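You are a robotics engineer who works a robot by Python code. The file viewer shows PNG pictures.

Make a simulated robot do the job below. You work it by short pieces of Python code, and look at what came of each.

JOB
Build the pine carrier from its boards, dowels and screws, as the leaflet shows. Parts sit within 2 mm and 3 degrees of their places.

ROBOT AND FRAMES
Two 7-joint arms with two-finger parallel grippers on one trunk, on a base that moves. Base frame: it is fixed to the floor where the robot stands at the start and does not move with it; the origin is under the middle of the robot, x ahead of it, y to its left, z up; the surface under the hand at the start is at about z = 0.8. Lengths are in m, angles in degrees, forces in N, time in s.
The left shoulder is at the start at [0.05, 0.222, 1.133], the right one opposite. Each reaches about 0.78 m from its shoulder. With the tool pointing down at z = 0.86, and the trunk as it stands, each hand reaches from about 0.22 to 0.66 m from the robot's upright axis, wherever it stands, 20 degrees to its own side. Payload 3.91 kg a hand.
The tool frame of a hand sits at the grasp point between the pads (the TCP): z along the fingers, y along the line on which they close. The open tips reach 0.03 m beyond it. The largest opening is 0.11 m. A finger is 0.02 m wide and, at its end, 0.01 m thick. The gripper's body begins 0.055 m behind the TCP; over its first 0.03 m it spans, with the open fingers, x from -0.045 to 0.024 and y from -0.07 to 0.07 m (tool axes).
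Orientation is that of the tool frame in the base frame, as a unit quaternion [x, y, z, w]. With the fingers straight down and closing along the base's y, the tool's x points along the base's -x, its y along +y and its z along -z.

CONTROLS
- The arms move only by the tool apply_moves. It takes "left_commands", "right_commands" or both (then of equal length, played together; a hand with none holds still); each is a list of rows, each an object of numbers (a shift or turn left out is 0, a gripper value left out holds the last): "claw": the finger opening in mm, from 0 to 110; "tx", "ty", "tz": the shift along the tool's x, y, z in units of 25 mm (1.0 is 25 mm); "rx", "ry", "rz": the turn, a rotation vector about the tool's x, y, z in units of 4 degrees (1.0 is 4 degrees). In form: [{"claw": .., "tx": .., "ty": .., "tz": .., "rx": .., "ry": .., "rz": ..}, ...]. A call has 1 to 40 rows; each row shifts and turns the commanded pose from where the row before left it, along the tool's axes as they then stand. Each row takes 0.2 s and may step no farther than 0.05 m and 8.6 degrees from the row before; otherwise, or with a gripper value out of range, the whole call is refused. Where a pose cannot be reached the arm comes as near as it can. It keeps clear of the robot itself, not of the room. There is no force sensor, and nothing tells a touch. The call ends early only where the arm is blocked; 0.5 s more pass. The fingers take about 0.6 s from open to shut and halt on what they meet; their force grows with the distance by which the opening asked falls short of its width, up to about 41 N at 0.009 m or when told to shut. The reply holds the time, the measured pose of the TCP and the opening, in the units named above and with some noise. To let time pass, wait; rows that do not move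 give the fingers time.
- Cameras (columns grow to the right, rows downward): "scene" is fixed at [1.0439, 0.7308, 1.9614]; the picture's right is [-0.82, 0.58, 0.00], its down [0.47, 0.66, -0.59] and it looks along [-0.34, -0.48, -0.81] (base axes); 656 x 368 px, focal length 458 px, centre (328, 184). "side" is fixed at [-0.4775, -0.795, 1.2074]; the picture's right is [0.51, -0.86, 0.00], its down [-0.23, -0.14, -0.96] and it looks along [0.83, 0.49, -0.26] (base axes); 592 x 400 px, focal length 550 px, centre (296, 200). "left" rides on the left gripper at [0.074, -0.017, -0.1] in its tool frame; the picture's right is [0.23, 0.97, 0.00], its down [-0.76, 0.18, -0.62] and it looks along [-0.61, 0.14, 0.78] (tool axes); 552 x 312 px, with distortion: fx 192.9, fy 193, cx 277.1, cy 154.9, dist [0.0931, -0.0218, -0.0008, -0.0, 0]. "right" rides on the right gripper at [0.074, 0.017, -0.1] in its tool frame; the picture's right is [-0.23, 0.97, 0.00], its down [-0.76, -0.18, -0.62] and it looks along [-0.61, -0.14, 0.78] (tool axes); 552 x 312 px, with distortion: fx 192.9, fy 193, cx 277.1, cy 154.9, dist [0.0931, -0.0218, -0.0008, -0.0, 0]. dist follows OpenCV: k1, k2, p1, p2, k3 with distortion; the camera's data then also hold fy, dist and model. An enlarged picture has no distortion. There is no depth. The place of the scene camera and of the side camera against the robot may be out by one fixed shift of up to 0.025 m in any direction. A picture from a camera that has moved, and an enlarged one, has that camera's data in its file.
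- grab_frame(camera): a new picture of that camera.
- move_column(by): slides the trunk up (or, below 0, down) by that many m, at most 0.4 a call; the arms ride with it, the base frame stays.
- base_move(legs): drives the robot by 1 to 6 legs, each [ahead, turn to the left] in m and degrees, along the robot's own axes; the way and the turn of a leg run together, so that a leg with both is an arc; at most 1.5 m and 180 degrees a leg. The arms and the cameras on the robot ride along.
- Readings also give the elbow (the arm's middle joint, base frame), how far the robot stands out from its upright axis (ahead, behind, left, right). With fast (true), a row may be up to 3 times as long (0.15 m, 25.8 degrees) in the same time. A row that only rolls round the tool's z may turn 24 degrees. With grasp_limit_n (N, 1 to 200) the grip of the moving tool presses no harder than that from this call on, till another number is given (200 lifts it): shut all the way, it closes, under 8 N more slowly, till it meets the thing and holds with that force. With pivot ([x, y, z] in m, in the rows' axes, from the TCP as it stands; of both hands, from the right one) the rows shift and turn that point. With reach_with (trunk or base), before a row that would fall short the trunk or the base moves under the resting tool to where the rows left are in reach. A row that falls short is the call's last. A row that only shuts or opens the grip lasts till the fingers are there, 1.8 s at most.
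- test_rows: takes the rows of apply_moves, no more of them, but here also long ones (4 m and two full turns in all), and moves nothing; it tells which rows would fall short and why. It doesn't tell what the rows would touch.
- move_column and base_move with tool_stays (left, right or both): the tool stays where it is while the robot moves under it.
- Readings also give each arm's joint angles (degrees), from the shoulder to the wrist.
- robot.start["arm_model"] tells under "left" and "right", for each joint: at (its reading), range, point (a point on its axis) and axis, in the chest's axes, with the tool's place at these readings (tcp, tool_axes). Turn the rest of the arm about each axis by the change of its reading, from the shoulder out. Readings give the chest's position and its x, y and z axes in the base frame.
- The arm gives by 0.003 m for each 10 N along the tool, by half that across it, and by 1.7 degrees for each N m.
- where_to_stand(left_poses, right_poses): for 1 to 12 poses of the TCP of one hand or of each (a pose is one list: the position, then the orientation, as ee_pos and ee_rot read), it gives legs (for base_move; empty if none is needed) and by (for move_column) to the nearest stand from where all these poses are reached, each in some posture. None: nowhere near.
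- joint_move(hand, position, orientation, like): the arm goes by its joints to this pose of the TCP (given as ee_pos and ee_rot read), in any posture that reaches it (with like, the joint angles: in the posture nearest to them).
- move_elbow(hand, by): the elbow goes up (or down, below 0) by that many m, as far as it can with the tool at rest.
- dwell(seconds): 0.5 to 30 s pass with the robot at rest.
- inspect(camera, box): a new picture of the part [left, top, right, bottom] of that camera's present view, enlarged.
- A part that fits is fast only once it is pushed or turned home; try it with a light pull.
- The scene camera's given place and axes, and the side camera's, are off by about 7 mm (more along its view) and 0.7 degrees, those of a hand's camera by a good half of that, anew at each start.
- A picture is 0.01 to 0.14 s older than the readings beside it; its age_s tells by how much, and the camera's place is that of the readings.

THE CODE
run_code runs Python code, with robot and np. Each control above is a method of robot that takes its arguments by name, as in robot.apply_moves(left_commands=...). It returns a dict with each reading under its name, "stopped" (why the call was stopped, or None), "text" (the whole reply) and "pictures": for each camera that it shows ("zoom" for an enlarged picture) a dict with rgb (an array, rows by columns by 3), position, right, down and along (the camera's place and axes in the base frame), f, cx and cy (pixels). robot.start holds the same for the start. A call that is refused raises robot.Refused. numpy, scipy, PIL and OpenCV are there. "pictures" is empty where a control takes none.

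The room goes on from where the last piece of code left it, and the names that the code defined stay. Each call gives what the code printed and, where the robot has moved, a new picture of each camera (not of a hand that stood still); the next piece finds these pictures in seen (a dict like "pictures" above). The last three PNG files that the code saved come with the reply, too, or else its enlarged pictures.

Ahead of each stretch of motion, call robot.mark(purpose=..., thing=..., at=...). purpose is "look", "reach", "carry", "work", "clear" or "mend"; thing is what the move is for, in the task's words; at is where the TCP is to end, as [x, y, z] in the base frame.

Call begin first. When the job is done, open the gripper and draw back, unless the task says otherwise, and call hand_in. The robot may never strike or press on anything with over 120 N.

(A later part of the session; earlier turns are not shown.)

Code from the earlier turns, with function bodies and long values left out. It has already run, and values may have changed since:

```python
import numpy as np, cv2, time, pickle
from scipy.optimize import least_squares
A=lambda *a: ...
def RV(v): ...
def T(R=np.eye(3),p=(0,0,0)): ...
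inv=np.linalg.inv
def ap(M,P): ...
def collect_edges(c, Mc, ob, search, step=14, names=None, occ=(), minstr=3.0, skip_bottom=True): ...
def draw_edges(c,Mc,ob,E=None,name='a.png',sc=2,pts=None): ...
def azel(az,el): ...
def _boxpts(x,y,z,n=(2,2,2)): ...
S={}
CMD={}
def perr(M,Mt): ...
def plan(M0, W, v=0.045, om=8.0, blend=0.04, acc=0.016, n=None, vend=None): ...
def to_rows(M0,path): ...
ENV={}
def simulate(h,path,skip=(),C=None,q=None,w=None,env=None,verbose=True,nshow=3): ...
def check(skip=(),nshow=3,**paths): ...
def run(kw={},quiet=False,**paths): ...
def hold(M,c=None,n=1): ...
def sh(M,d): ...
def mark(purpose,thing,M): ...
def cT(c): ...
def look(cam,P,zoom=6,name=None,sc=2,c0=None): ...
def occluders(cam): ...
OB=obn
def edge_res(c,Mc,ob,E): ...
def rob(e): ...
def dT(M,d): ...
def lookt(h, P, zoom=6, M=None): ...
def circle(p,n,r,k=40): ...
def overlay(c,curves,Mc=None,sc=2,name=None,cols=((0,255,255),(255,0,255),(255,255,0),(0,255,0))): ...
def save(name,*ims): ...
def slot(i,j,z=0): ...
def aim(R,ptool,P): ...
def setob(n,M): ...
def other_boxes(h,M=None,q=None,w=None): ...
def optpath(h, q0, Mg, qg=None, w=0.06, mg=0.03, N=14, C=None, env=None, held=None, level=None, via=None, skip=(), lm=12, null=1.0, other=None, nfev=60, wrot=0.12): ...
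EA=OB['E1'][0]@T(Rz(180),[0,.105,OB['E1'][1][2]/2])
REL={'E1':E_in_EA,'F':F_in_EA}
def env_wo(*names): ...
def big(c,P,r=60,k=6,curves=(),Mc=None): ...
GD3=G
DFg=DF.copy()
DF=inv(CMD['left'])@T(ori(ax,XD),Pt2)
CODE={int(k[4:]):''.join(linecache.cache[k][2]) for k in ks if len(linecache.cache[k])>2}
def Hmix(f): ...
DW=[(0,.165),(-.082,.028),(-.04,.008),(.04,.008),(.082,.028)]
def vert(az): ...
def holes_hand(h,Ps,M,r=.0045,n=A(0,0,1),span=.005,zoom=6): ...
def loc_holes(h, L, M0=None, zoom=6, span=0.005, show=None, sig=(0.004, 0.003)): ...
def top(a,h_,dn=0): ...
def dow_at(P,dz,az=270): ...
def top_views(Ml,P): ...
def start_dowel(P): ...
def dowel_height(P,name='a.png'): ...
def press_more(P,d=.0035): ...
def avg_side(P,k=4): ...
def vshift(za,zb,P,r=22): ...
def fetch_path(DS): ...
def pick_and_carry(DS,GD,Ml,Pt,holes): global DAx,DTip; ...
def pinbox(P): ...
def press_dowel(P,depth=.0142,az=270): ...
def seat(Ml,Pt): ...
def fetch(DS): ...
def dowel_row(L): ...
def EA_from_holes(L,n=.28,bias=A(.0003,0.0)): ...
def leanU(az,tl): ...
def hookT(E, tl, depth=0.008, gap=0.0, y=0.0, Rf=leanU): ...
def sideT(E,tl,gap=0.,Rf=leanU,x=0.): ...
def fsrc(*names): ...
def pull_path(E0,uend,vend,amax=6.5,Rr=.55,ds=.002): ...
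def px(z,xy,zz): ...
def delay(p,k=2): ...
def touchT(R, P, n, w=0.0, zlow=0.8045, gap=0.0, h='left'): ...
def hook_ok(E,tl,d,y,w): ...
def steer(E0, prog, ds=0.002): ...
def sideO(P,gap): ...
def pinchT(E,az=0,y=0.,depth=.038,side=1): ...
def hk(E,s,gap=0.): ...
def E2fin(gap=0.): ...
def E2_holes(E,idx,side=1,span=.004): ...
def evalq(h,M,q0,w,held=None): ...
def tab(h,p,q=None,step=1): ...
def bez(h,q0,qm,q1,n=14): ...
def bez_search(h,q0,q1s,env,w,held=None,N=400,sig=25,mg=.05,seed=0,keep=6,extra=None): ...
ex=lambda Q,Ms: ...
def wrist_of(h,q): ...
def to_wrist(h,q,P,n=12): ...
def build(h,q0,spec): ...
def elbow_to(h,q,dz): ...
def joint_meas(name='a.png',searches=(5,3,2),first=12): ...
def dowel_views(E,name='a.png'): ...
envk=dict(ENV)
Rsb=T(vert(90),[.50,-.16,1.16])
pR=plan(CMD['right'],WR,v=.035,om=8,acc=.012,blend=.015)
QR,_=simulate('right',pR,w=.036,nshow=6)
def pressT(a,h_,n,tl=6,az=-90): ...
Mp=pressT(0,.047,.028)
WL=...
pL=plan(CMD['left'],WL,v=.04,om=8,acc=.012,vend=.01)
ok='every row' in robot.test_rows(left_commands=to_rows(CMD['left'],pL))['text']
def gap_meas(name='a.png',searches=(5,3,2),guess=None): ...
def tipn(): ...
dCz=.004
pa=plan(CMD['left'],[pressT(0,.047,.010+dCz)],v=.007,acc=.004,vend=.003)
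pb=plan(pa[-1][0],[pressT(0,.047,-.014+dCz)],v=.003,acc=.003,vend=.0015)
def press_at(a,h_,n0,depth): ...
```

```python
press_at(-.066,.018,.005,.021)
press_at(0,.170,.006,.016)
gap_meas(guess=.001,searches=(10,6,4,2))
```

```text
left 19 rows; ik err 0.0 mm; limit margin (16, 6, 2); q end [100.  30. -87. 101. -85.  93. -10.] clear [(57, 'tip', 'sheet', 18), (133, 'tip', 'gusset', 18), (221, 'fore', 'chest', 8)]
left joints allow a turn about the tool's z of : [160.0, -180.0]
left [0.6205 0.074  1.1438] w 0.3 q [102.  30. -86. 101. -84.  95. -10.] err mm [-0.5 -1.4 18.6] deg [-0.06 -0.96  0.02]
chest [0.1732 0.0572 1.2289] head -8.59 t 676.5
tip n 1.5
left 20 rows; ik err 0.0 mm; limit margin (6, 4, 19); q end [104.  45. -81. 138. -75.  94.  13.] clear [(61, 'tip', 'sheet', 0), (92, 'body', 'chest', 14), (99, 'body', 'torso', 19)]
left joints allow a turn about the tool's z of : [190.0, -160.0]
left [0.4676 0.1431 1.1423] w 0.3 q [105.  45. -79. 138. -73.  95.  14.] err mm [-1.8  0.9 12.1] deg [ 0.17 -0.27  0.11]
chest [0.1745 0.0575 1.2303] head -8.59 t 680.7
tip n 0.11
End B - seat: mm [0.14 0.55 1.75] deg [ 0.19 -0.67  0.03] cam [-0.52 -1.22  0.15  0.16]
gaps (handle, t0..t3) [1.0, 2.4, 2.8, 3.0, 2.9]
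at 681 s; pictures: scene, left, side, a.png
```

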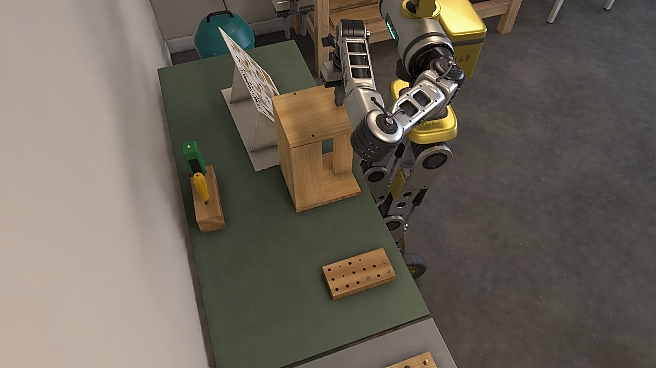

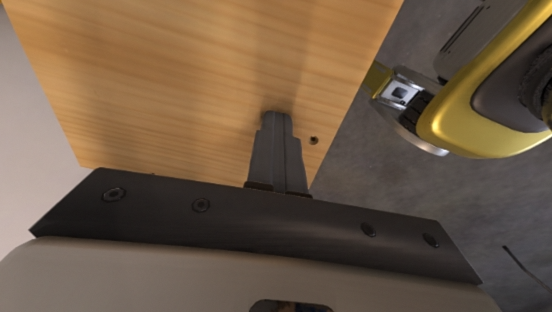

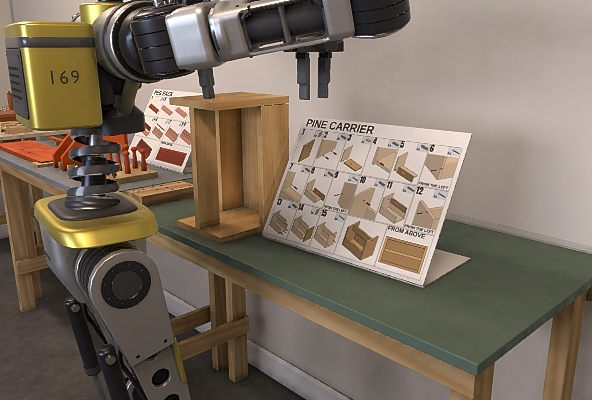

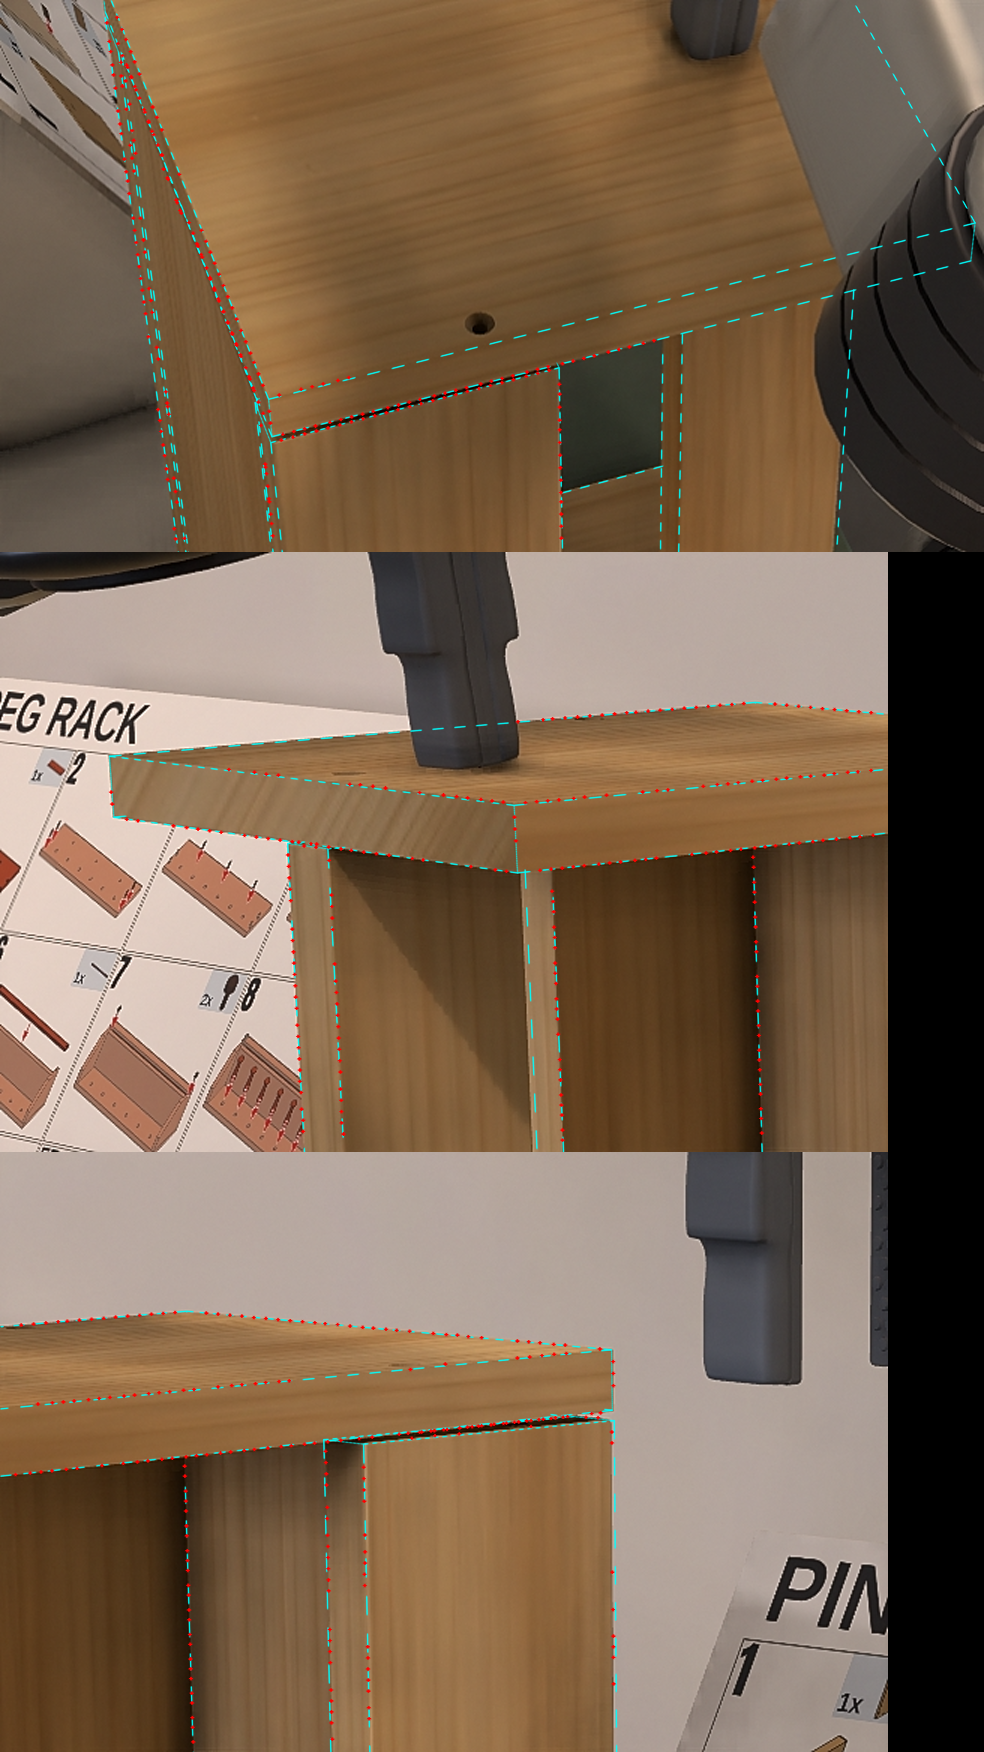

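```python
press_at(.052,.007,.003,.026)
gap_meas(guess=.001,searches=(10,6,4,2))
```

```text
left 22 rows; ik err 0.0 mm; limit margin (6, 4, 0); q end [ 97.  51. -84. 109. -86.  95. -23.] clear [(91, 'body', 'chest', 0), (99, 'body', 'torso', 0), (111, 'wrist', 'head', 0)]
left joints allow a turn about the tool's z of : [150.0, -190.0]
left [0.6317 0.1927 1.1421] w 0.3 q [100.  50. -83. 109. -85.  97. -22.] err mm [-1.  -0.6 21.9] deg [ 0.35 -1.56  0.05]
chest [0.1727 0.0578 1.23  ] head -8.59 t 685.4
tip n -0.2
End B - seat: mm [-0.16 -0.12  1.45] deg [-0.41 -0.25 -0.06] cam [-0.05 -1.14  0.18  0.11]
gaps (handle, t0..t3) [1.2, 2.4, 2.2, 1.6, 1.2]
at 685 s; pictures: scene, left, side, a.png
```

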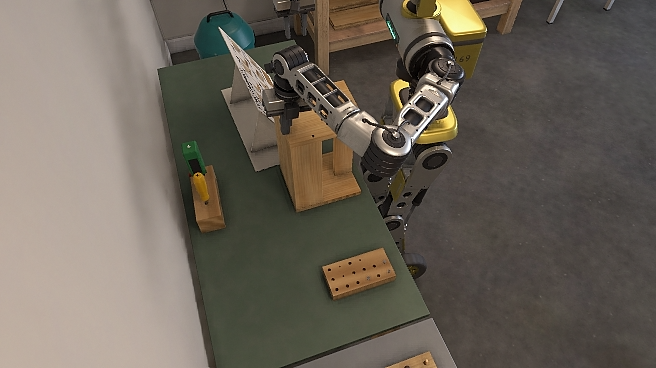

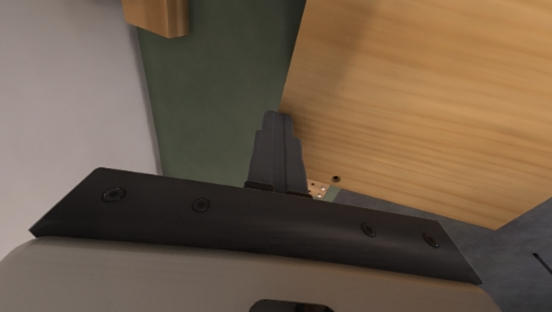

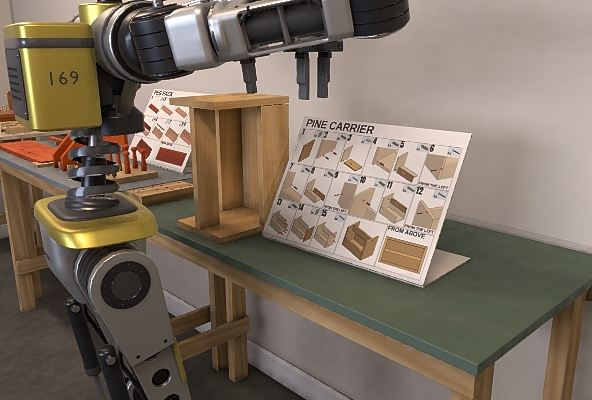

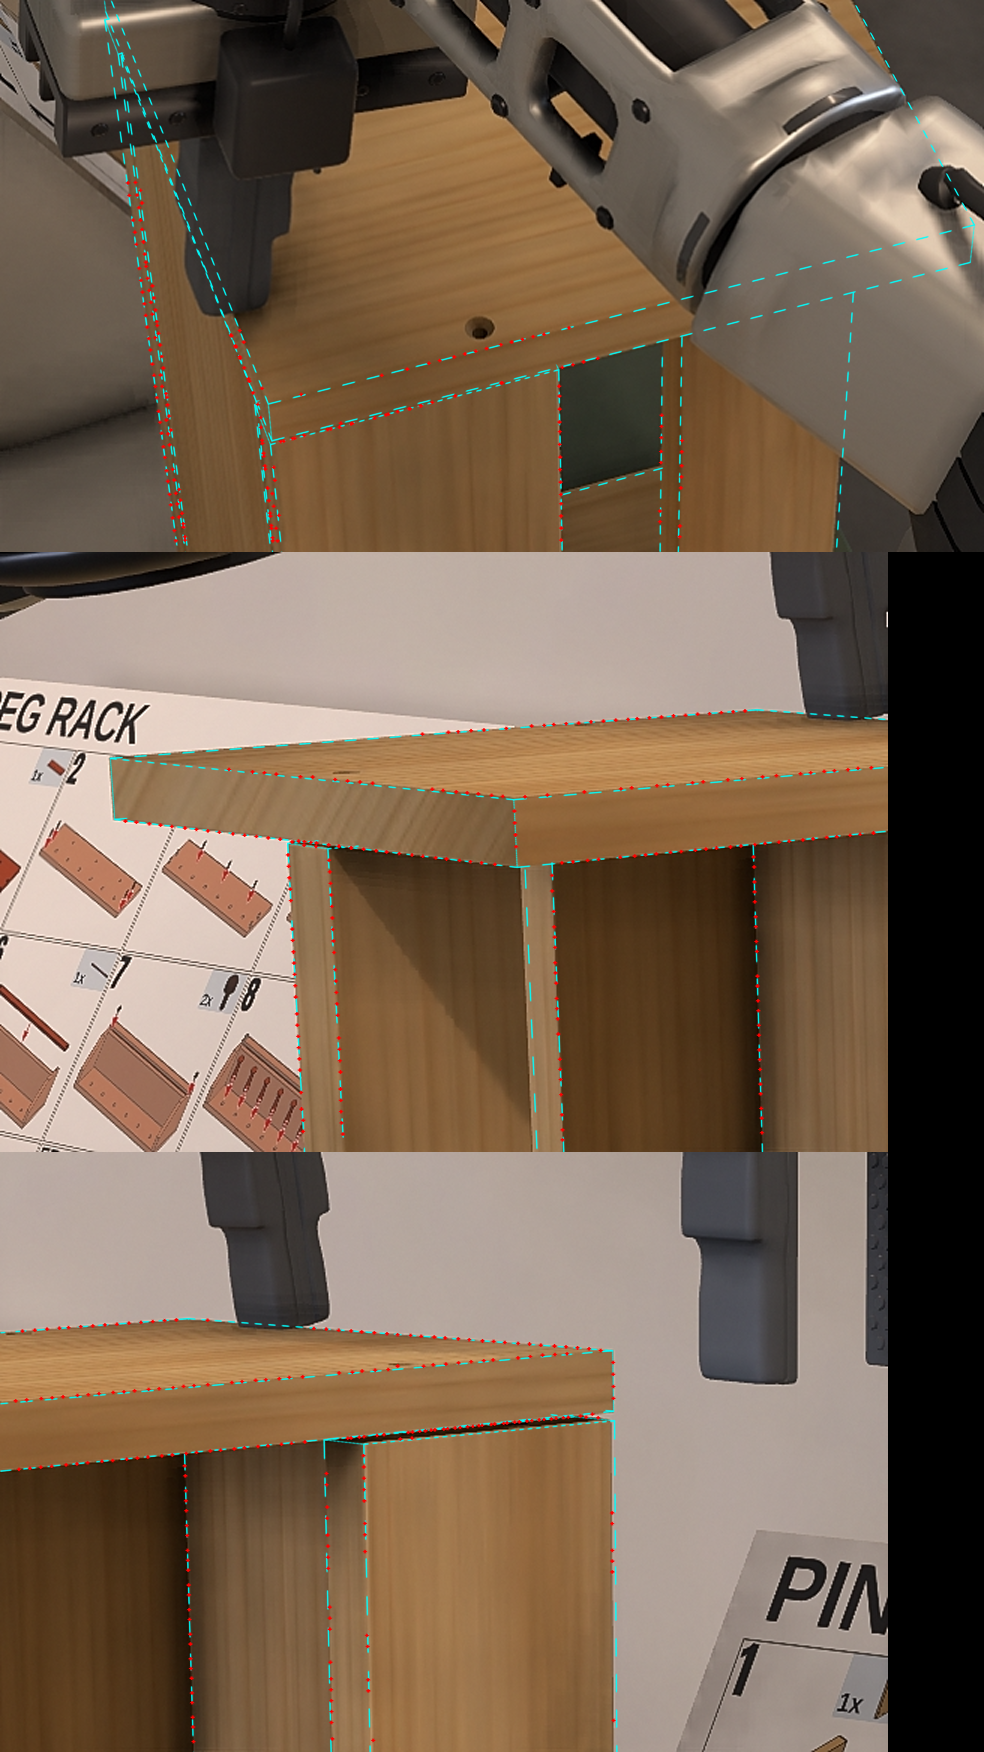

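```python
press_at(-.058,.007,.002,.026)
def joint_pics(name='b.png'):
    ims=[]
    for cam,P in (('scene',[.09,.045,.28]),('scene',[.0,.0,.28]),('side',[0,.2,.28]),('side',[-.09,.045,.28])):
        Pw=ap(EA,P); c=look(cam,Pw,6); ims.append(big(c,Pw,130,3)[0])
    save(name,np.hstack(ims[:2]),np.hstack(ims[2:]))
gap_meas(guess=.001,searches=(6,4,2),name='c.png'); import os; os.remove('c.png'); joint_pics()
```

```text
left 19 rows; ik err 0.0 mm; limit margin (15, 6, 2); q end [ 98.  31. -86. 100. -87.  94. -12.] clear [(51, 'tip', 'sheet', 18), (133, 'tip', 'gusset', 18), (218, 'tip', 'driver', 18)]
left joints allow a turn about the tool's z of : [160.0, -180.0]
left [0.63   0.0808 1.1412] w 0.3 q [100.  30. -84. 100. -86.  96. -12.] err mm [-2.  -2.5 21. ] deg [-0.02 -1.28  0.03]
chest [0.1734 0.0581 1.2323] head -8.60 t 689.4
tip n -1.13
End B - seat: mm [-0.74 -0.95  0.49] deg [ 0.1   0.13 -0.02] cam [-0.19 -1.14 -0.55  0.11]
gaps (handle, t0..t3) [0.6, 0.2, 0.2, 0.3, 0.5]
at 689 s; pictures: scene, left, side, b.png
```

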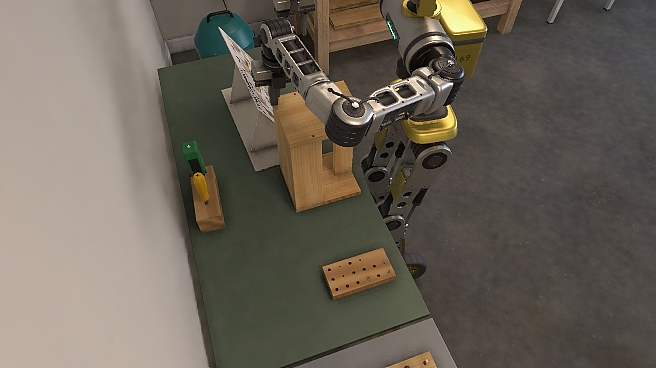

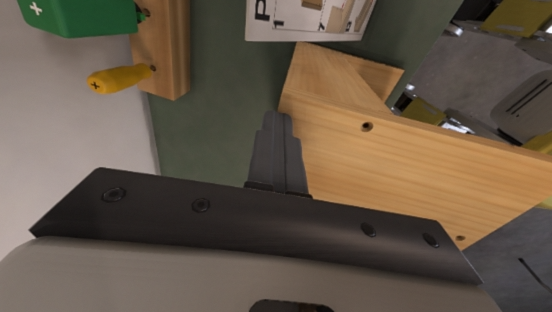

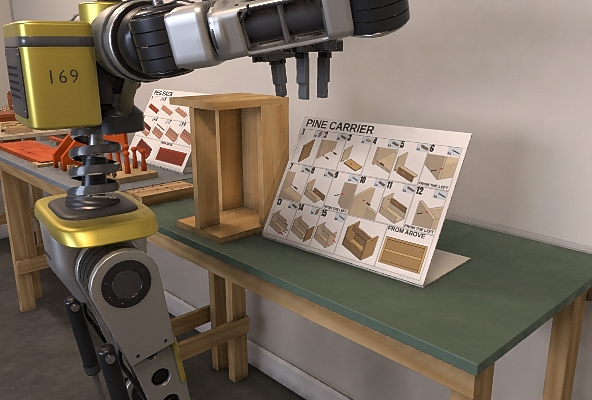

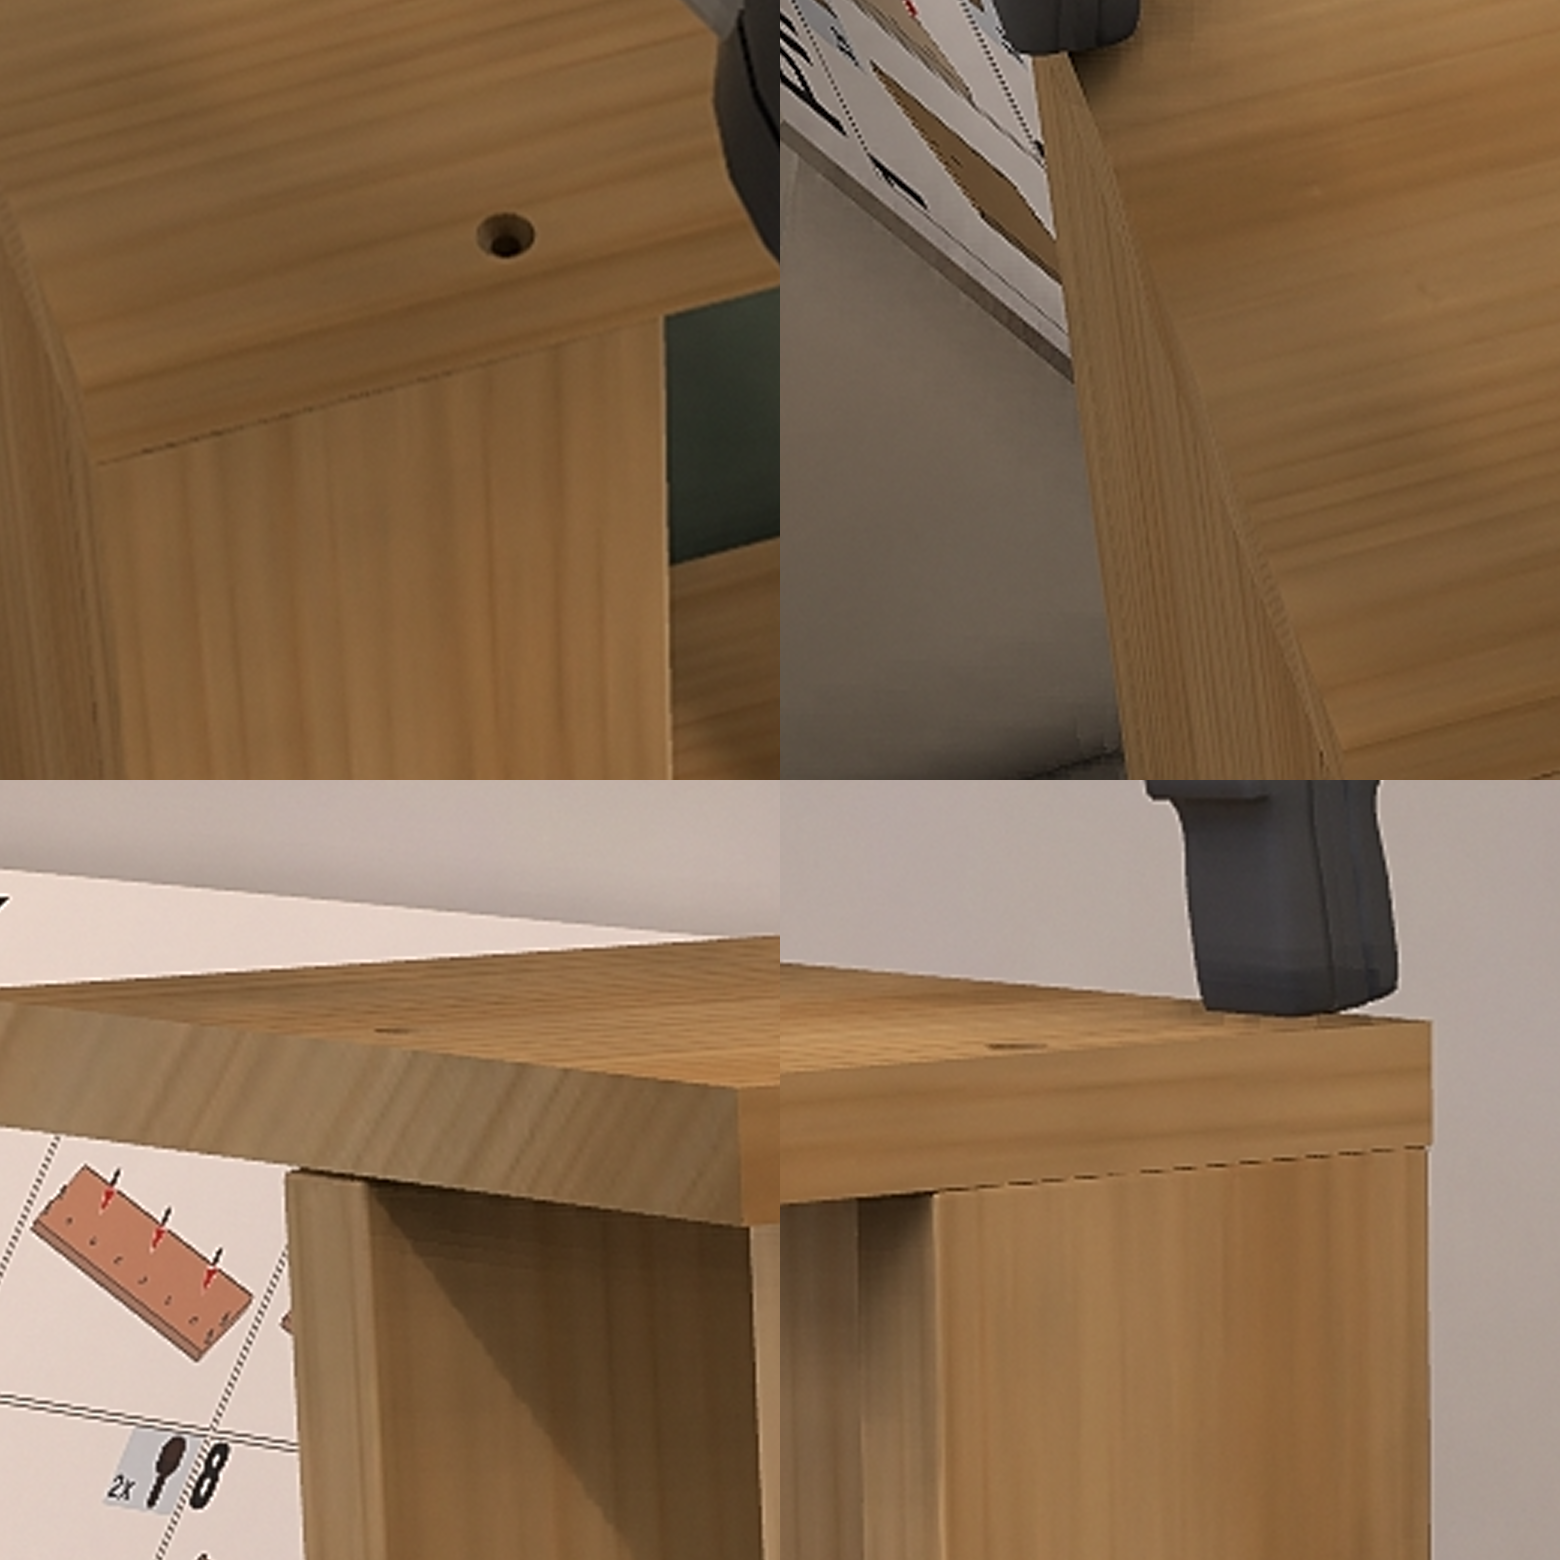

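```python
press_at(0,.150,.001,.020)
joint_pics()
```

```text
left 19 rows; ik err 0.0 mm; limit margin (9, 4, 18); q end [101.  45. -81. 135. -78.  95.   9.] clear [(55, 'tip', 'sheet', 0), (112, 'body', 'chest', 16), (118, 'body', 'torso', 18)]
left joints allow a turn about the tool's z of : [180.0, -160.0]
left [0.489  0.1419 1.1415] w 0.3 q [103.  45. -79. 135. -76.  97.  10.] err mm [-0.4 -0.2 15.3] deg [ 0.17 -0.85  0.03]
chest [0.1745 0.0568 1.2302] head -8.59 t 693.4
tip n -0.75
at 693 s; pictures: scene, left, side, b.png
```

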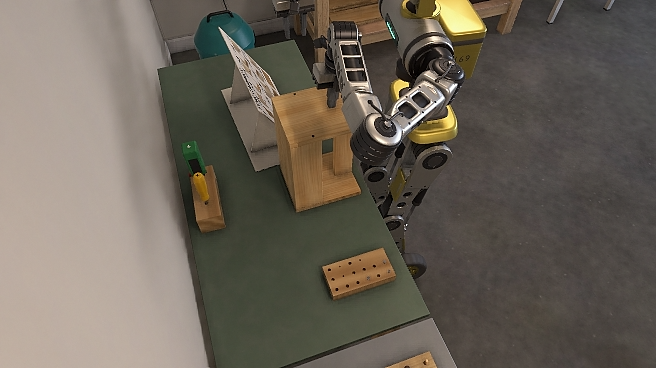

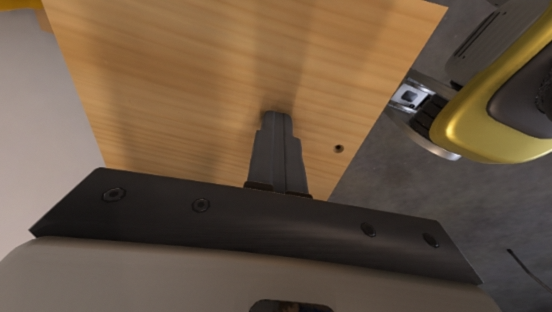

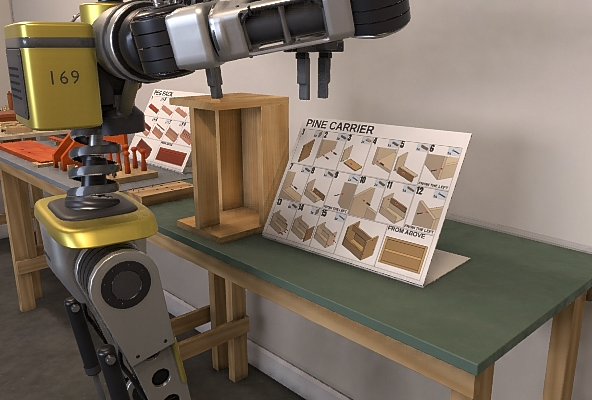

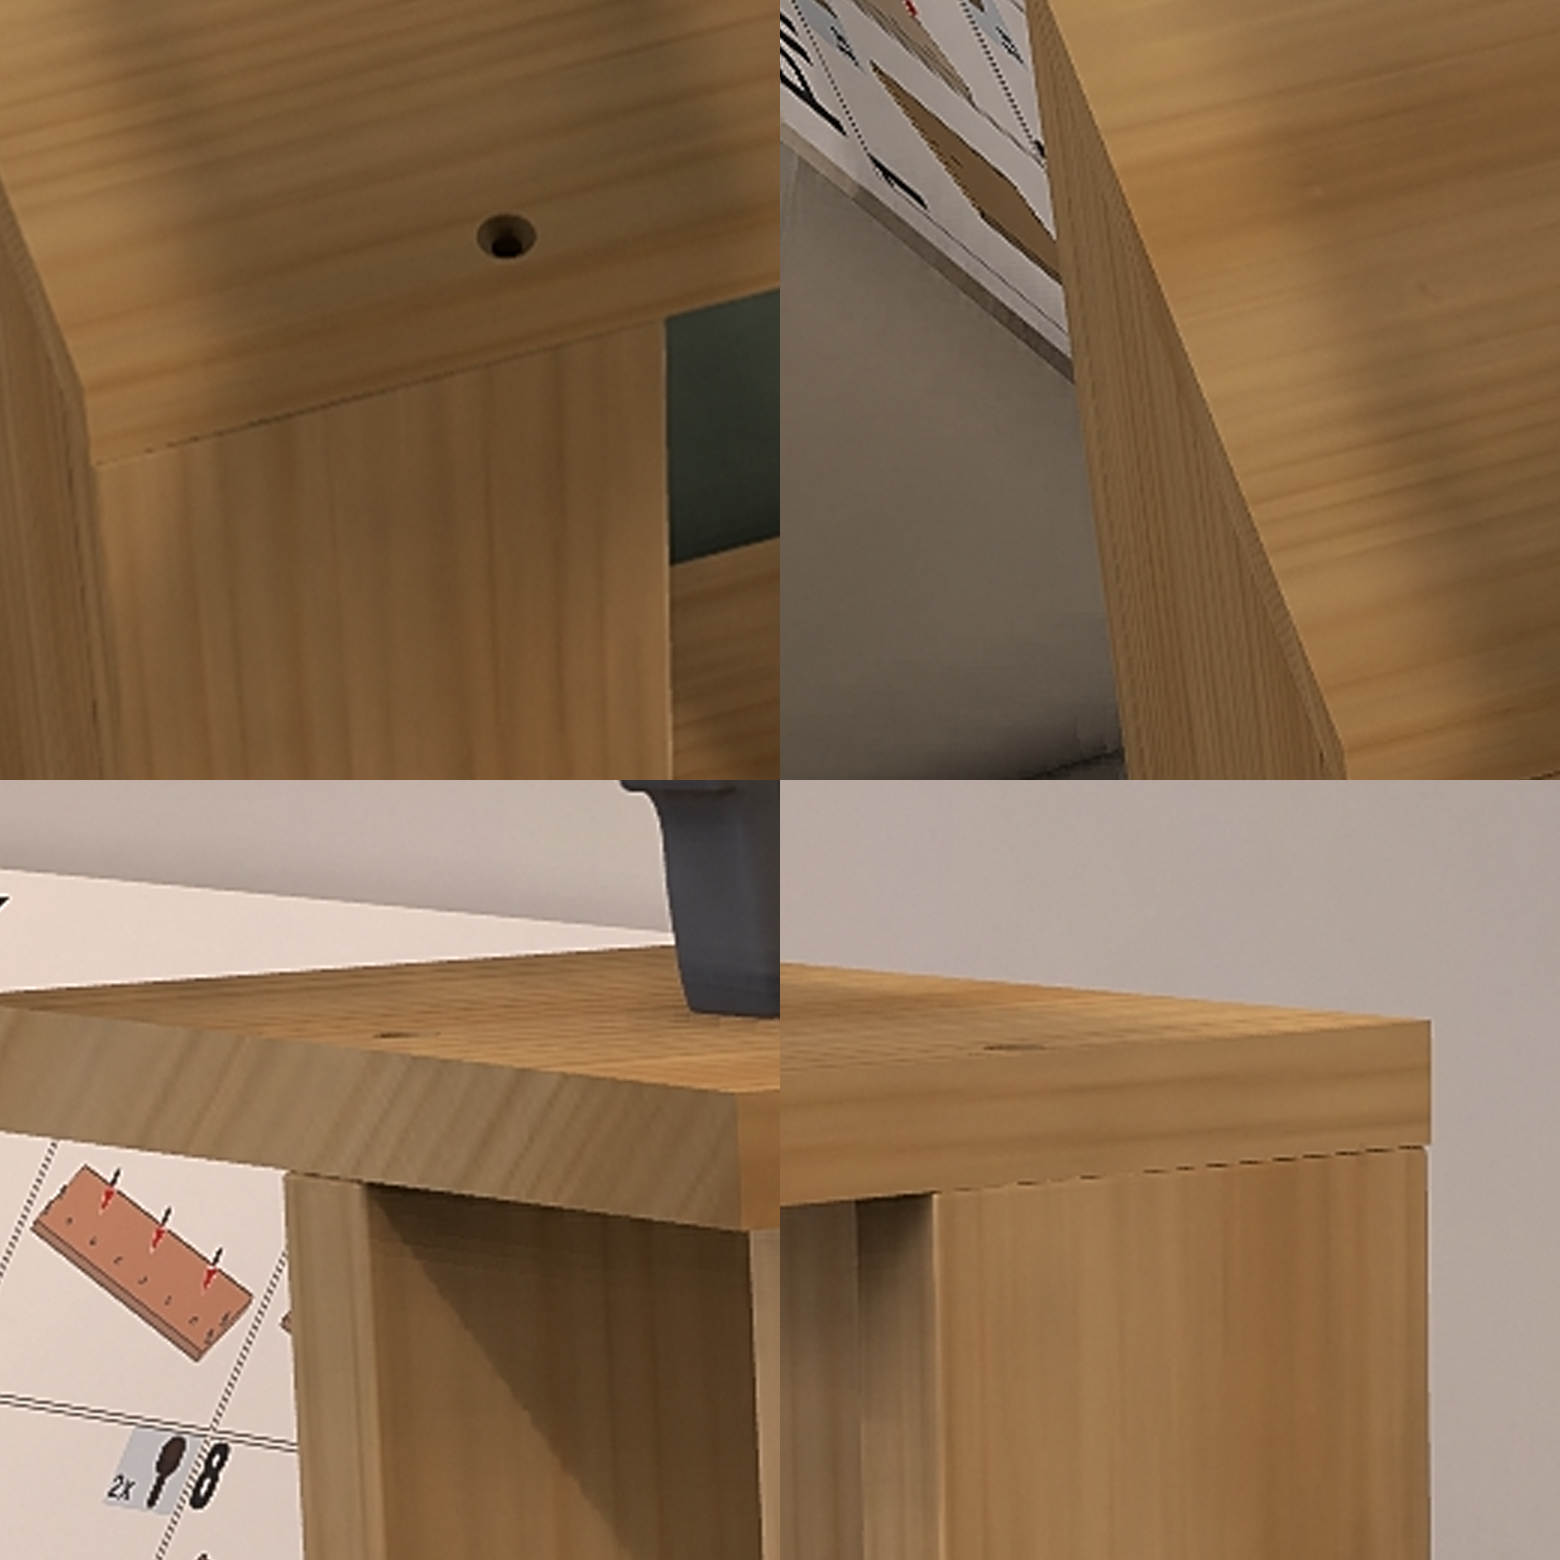

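```python
ks=sorted(CODE.keys(),key=lambda k:(len(str(k)),str(k)))
hits=[k for k in ks if 'GD3' in CODE[k] or 'GDread3' in CODE[k]]; print(hits)
for k in hits[:4]: print('-----',k); print(CODE[k][:1700])
print(GD3.round(4)); print(DFg.round(4)); print(DF.round(4))
```

```text
[298]
----- 298
f1=big(zc,scr-nS*.01,40,8)[1]; src('onpl')
Ph=onpl(zc,f1([285,190]),.8898) if False else None
o_,r_=cT(zc)[:3,3],rayT(cT(zc),zc,f1([285,190])); 
r_=np.ravel(r_[-1] if isinstance(r_,tuple) else r_); Ph=o_+r_*(.8898-o_[2])/r_[2]; print('hole',ap(inv(Ec),Ph)*1e3)
Ec=sh(Ec,nS*ap(inv(Ec),Ph)[2]+nS*.0156); setEA(Ec); ENV.update({k:OB[k] for k in REL}); scr=ap(Ec,[0,.196,-.0156]); zc_head=(zc,f1([343,415]))
GDr=GDread2[:3,3] if GDread2.ndim==2 else GDread2
G=sh(GD2,[-.0003,.0003,.001])
run(left=plan(CMD['left'],[G],v=.03,acc=.01,vend=.007)); print('reading-old',(S['left'][:3,3]-GDr)*1e3)
run(left=hold(G,0)); GDread3=S['left'].copy(); print('reading-old',(S['left'][:3,3]-GDr)*1e3); assert abs(S['leftw']-.042)<.002
ENV.pop('driver'); HELD['left']=hpD; GD3=G
mark('carry','driver',drv_at(scr,nS,.02,A(0,0,1)))
run(left=plan(G,[sh(G,[0,0,.085])],v=.03,acc=.008))

[[-0.8829  0.      0.4695  0.8747]
 [ 0.      1.     -0.      0.1235]
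 [-0.4695  0.     -0.8829  0.982 ]
 [ 0.      0.      0.      1.    ]]
[[ 0.8829  0.      0.4695  0.0777]
 [-0.      1.      0.      0.    ]
 [-0.4695 -0.      0.8829  0.1568]
 [ 0.      0.      0.      1.    ]]
[[ 0.8836 -0.0047  0.4682  0.0791]
 [ 0.      1.      0.01    0.0013]
 [-0.4683 -0.0088  0.8836  0.1554]
 [ 0.      0.      0.      1.    ]]
at 693 s; pictures: none, as the robot has not moved
```

```python
for k in range(282,292):
    if k!=286: print('-----',k); print(CODE[k][:1000])
```

```text
----- 282
mark('reach','screw',GS)
run(left=pL,right=pR)
MtR,imR=floor_hole('right',.04); print('R true-cmd',perr(MtR,HR))
MtL=locate('left',['B','E2'],name='b.png'); print('L true-cmd',perr(MtL,HS))
z=lookt('left',SS+[0,0,.009],6,MtL); im=overlay(z,[circle(SS+[0,0,.009],[0,0,1],.004,16),circle(SS,[0,0,1],.002,8)]); save('a.png',im)

----- 283
rebase('left',MtL); rebase('right',MtR)
GR=ET4@G2
pR=plan(CMD['right'],[sh(GR,[0,0,.06]),GR],blend=.01,vend=.012)+hold(GR,0)
pL=plan(CMD['left'],[GS],acc=.007)
run(left=pL,right=pR)
MtL=locate('left',['B','E2']); print('L true-cmd',perr(MtL,GS)); print('R grip',(inv(ET4)@S['right'])[:3,3]*1e3)
z=lookt('left',SS+[0,0,.009],6,MtL); im=overlay(z,[circle(SS+[0,0,.009],[0,0,1],.004,16),circle(SS,[0,0,1],.002,8)]); save('a.png',im); print('head in tool',ap(inv(MtL),SS+[0,0,.009])*1e3)

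----- 284
rebase('left',MtL); G2s=sh(MtL,[0,.0021,0])
run(left=hold(G2s)+hold(G2s,0))
Mt=locate('left',['B','E2']); SH=ap(inv(Mt),SS+[0,0,.009]); SA=Mt[:3,:3].T@A(0,0,-1); print('head in tool',SH*1e3,SA)
assert S['leftw']>.004
mark('carry','screw',MI)
run(left=plan(CMD['left'],[sh(G2s,[0,0,.05])],acc=.008))
Ml=locate('left',['B','E2'])
tp=ap(Ml,SH+SA*SL); zl=lookt('left',ap(Ml,SH+SA*SL*.5),4,Ml); cv=[ap(Ml,SH+np.outer([0,SL*.5,SL],SA))]
save('a.png',overlay(zl,cv))

----- 285
src('big','lookt')
zl['M']=zl.get('M'); print([k for k in zl])
SH=A(.0045,0,.0245); SA=unit([.454,0,.891])
tp=ap(Ml,SH+SA*SL*.5); zc=look('scene',tp,6); zs=look('side',tp,6); cv=[ap(Ml,SH+np.outer([0,SL*.5,SL],SA))]
i1,f1=big(zc,tp,50,8,cv); i2,f2=big(zs,tp,50,8,cv); save('a.png',np.hstack([i1,i2]))
B0=OB['B'][0].copy(); V=[look('scene',B0[:3,3],5)]; V[0]['occ']=occluders('scene'); fit([['B']],V,searches=(6,3)); print(perr(OB['B'][0],B0)); OB['B']=(B0,OB['B'][1])

----- 287
mark('work','carrier frame',pT[-1][0]); GRr=inv(ET4)@S['right']
run(right=pT)
setEA(S['right']@inv(GRr)); fitEA(lie_views(),planar=False,name='a.png',searches=(14,6,3)); print(perr(EA,E90)); ENV.update({k:OB[k] for k in REL})
print(dclear([EA],PTH,envNow('right')))

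----- 288
Ec=tipAbout(upright_of(tipAbout(EA,0,-1))[0],90,-1) if False else None
n_=unit([EA[0,2],EA[1,2],0]); a_=A(0,0,1.); Ec=T(np.c_[a_,np.cross(n_,a_),n_],[EA[0,3],EA[1,3],.8898]); print(perr(EA,Ec),'TWK',TWK)
envL=env_wo(*REL); envL.update({k:(Ec@REL[k],OB[k][1]) for k in REL})
nS=Ec[:3,2]; scr=ap(Ec,[0,.196,-.0156])
Dn=sh(CMD['right'],[0,0,-.002]); Bk=sh(Dn,nS*.092)
HRh=RP(0,.1805,.262)
WR=[Bk,(sh(RP(.006,.10,.335),[0,0,0]),78),RP(0,.1805,.325),HRh]
pR=hold(Dn)+hold(Dn,45)+plan(Dn,WR,blend=.012,vend=.01)
R0=RV(Ec[:3,0]*np.radians(27.8))@ori(nS,-Ec[:3,1])
if R0[:3,2]@Ec[:3,1]<0: R0=RV(-Ec[:3,0]*np.radians(27.8))@ori(nS,-Ec[:3,1])
RS2=R0; print((RS2@SA)@nS)
MI=screw_at(scr,nS,.03,RS2); MI0=screw_at(scr,nS,.09,RS2)
WL=[T(CMD['left'][:3,:3]@RV(rv(CMD['left'][:3,:3].T@MI[:3,:3])*.55),[.44,.34,.95]),sh(MI0,[.008,0,.008]),MI]
pL=plan(CMD['left'],WL,blend=.025,vend=.01,n=len(pR))
QR,_=simulate('right',pR,env=envL,nshow=5); QL,_=simulate('left',pL,env=envL,nshow=5); print(arm_gap(pL,QL,pR,QR))
R_,n
----- 289
WR=[Bk,(RP(.006,.10,.335),76),RP(0,.1805,.33),RP(0,.1805,.30)]
pR=hold(Dn)+hold(Dn,45)+plan(Dn,WR,blend=.012,vend=.01)
mark('carry','screw',MI)
run(left=pL,right=pR)
setEA(Ec); fitEA(lie_views(),planar=True,name='a.png',searches=(8,4,2.5)); print(perr(EA,Ec)); Ec=EA.copy(); ENV.update({k:OB[k] for k in REL})
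nS=Ec[:3,2]; scr=ap(Ec,[0,.196,-.0156])
P=ap(Ec,[0,.165,.28]); z=lookt('right',P,4); Pc,rr,sc=find_circle(z,P,nS,.004,span=.006,dr=.0004); d=P-Pc; print('R true-read',(Ec[:3,:3].T@d*1e3).round(2),rr,sc); MtR=sh(S['right'],d); print('R true',ap(inv(Ec),MtR[:3,3])*1e3); save('b.png',overlay(z,[circle(Pc,nS,rr,16)]))

----- 290
offR=MtR[:3,3]-S['right'][:3,3]+nS*.002
rebase('right',sh(S['right'],offR)); G=RP(0,.181,.228)
p=plan(CMD['right'],[(RP(0,.181,.27),68),G],blend=.01,vend=.006,v=.025)
t=robot.test_rows(right_commands=to_rows(CMD['right'],p))['text']; print(t); assert 'every' in t
mark('reach','handle',G)
run(right=p); now=ap(inv(Ec),S['right'][:3,3]+offR); print(now*1e3)
if abs(now[1]-.1805)<.0016: run(right=hold(G,0)); print(ap(inv(Ec),S['right'][:3,3]+offR)*1e3)
fitEA(lie_views(),planar=True,searches=(8,4,2.5)); print(perr(EA,Ec))

----- 291
Ec=EA.copy(); nS=Ec[:3,2]; scr=ap(Ec,[0,.196,-.0156]); ENV.update({k:OB[k] for k in REL})
Ml=locate('left',['E1'],name='b.png'); print('tip in EA',(ap(inv(Ec),ap(Ml,SH+SA*SL))*1e3).round(2),'axis',(Ec[:3,:3].T@Ml[:3,:3]@SA).round(3))
zl=lookt('left',scr-nS*.025,4,Ml); tp=ap(Ml,SH+SA*SL); zc=look('scene',tp,6); cv=[circle(scr,nS,.004,16),ap(Ml,SH+np.outer([0,SL*.5,SL],SA)),np.atleast_2d(scr)]
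i2,f2=big(zc,tp,45,7,cv); save('a.png',np.hstack([overlay(zl,cv)[:630,200:900],i2]))
at 693 s; pictures: none, as the robot has not moved
```

```python
setob('E2',E2fin()); REL['E2']=inv(EA)@E2fin(); ENV['E2']=OB['E2']
RV270=vert(270)
def sgrasp(P): return aim(RV270,[.004,0,.03],P+[0,0,.0013])
def to_screw(SS,claw=18):
    G=sgrasp(SS); H=sh(G,[0,0,.026]); C0=CMD['left']; zc_=1.19
    W=[T(C0[:3,:3],[C0[0,3],C0[1,3],zc_]),(T(RV270,[C0[0,3]*.6+G[0,3]*.4+.01,max(.30,C0[1,3]+.05),zc_]),claw),T(RV270,[G[0,3]+.012,.45,1.04]),sh(H,[0,-.003,.03]),H]
    return delay(plan(C0,W,blend=.02,vend=.008),2),G,H
SS=slot(3,0); p,GS,HS=to_screw(SS); check(left=p,nshow=4,skip=(('tip','E2'),))
mark('reach','screw',GS); run(left=p)
BH=[(slot(i,j),.0045) for i,j in ((2,2),(2,1),(4,1),(2,0),(3,1),(4,0))]
Ml=loc_holes('left',BH,sh(S['left'],[.001,-.002,0]),show='c.png'); print('true-hover',perr(Ml,HS))
z=lookt('left',SS+[0,0,.009],6,Ml); save('a.png',overlay(z,[circle(SS+[0,0,.009],[0,0,1],.004,16),circle(SS,[0,0,1],.002,8)]))
joint_pics()
```

```text
left 17 rows; ik err 0.0 mm; limit margin (3, 6, 5); q end [  76.   98. -108.  102.  -95.   59.  -76.] clear [(12, 'tip', 'pins', 16), (15, 'tip', 'H', 0), (23, 'finger', 'E2', 0), (27, 'tip', 'block', 16)]
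arm gap (0.101, 'cam', 'cam', 0)
test_rows: every row is in reach 
left joints allow a turn about the tool's z of : [90.0, -240.0]
left [0.5195 0.5243 0.8845] w 18.0 q [  75.   98. -108.  103.  -96.   58.  -76.] err mm [-2.5 -1.6 -3.3] deg [-0.11  0.23 -0.04]
chest [0.1761 0.0568 1.2301] head -8.59 t 697.3
loc left 6 holes; true-read [ 0.9  -1.99  0.12] res 0.2
true-hover (array([-1.6155, -3.6049, -3.1941]), array([-0.1065,  0.2472, -0.1121]))
at 697 s; pictures: scene, left, side, a.png, b.png
```

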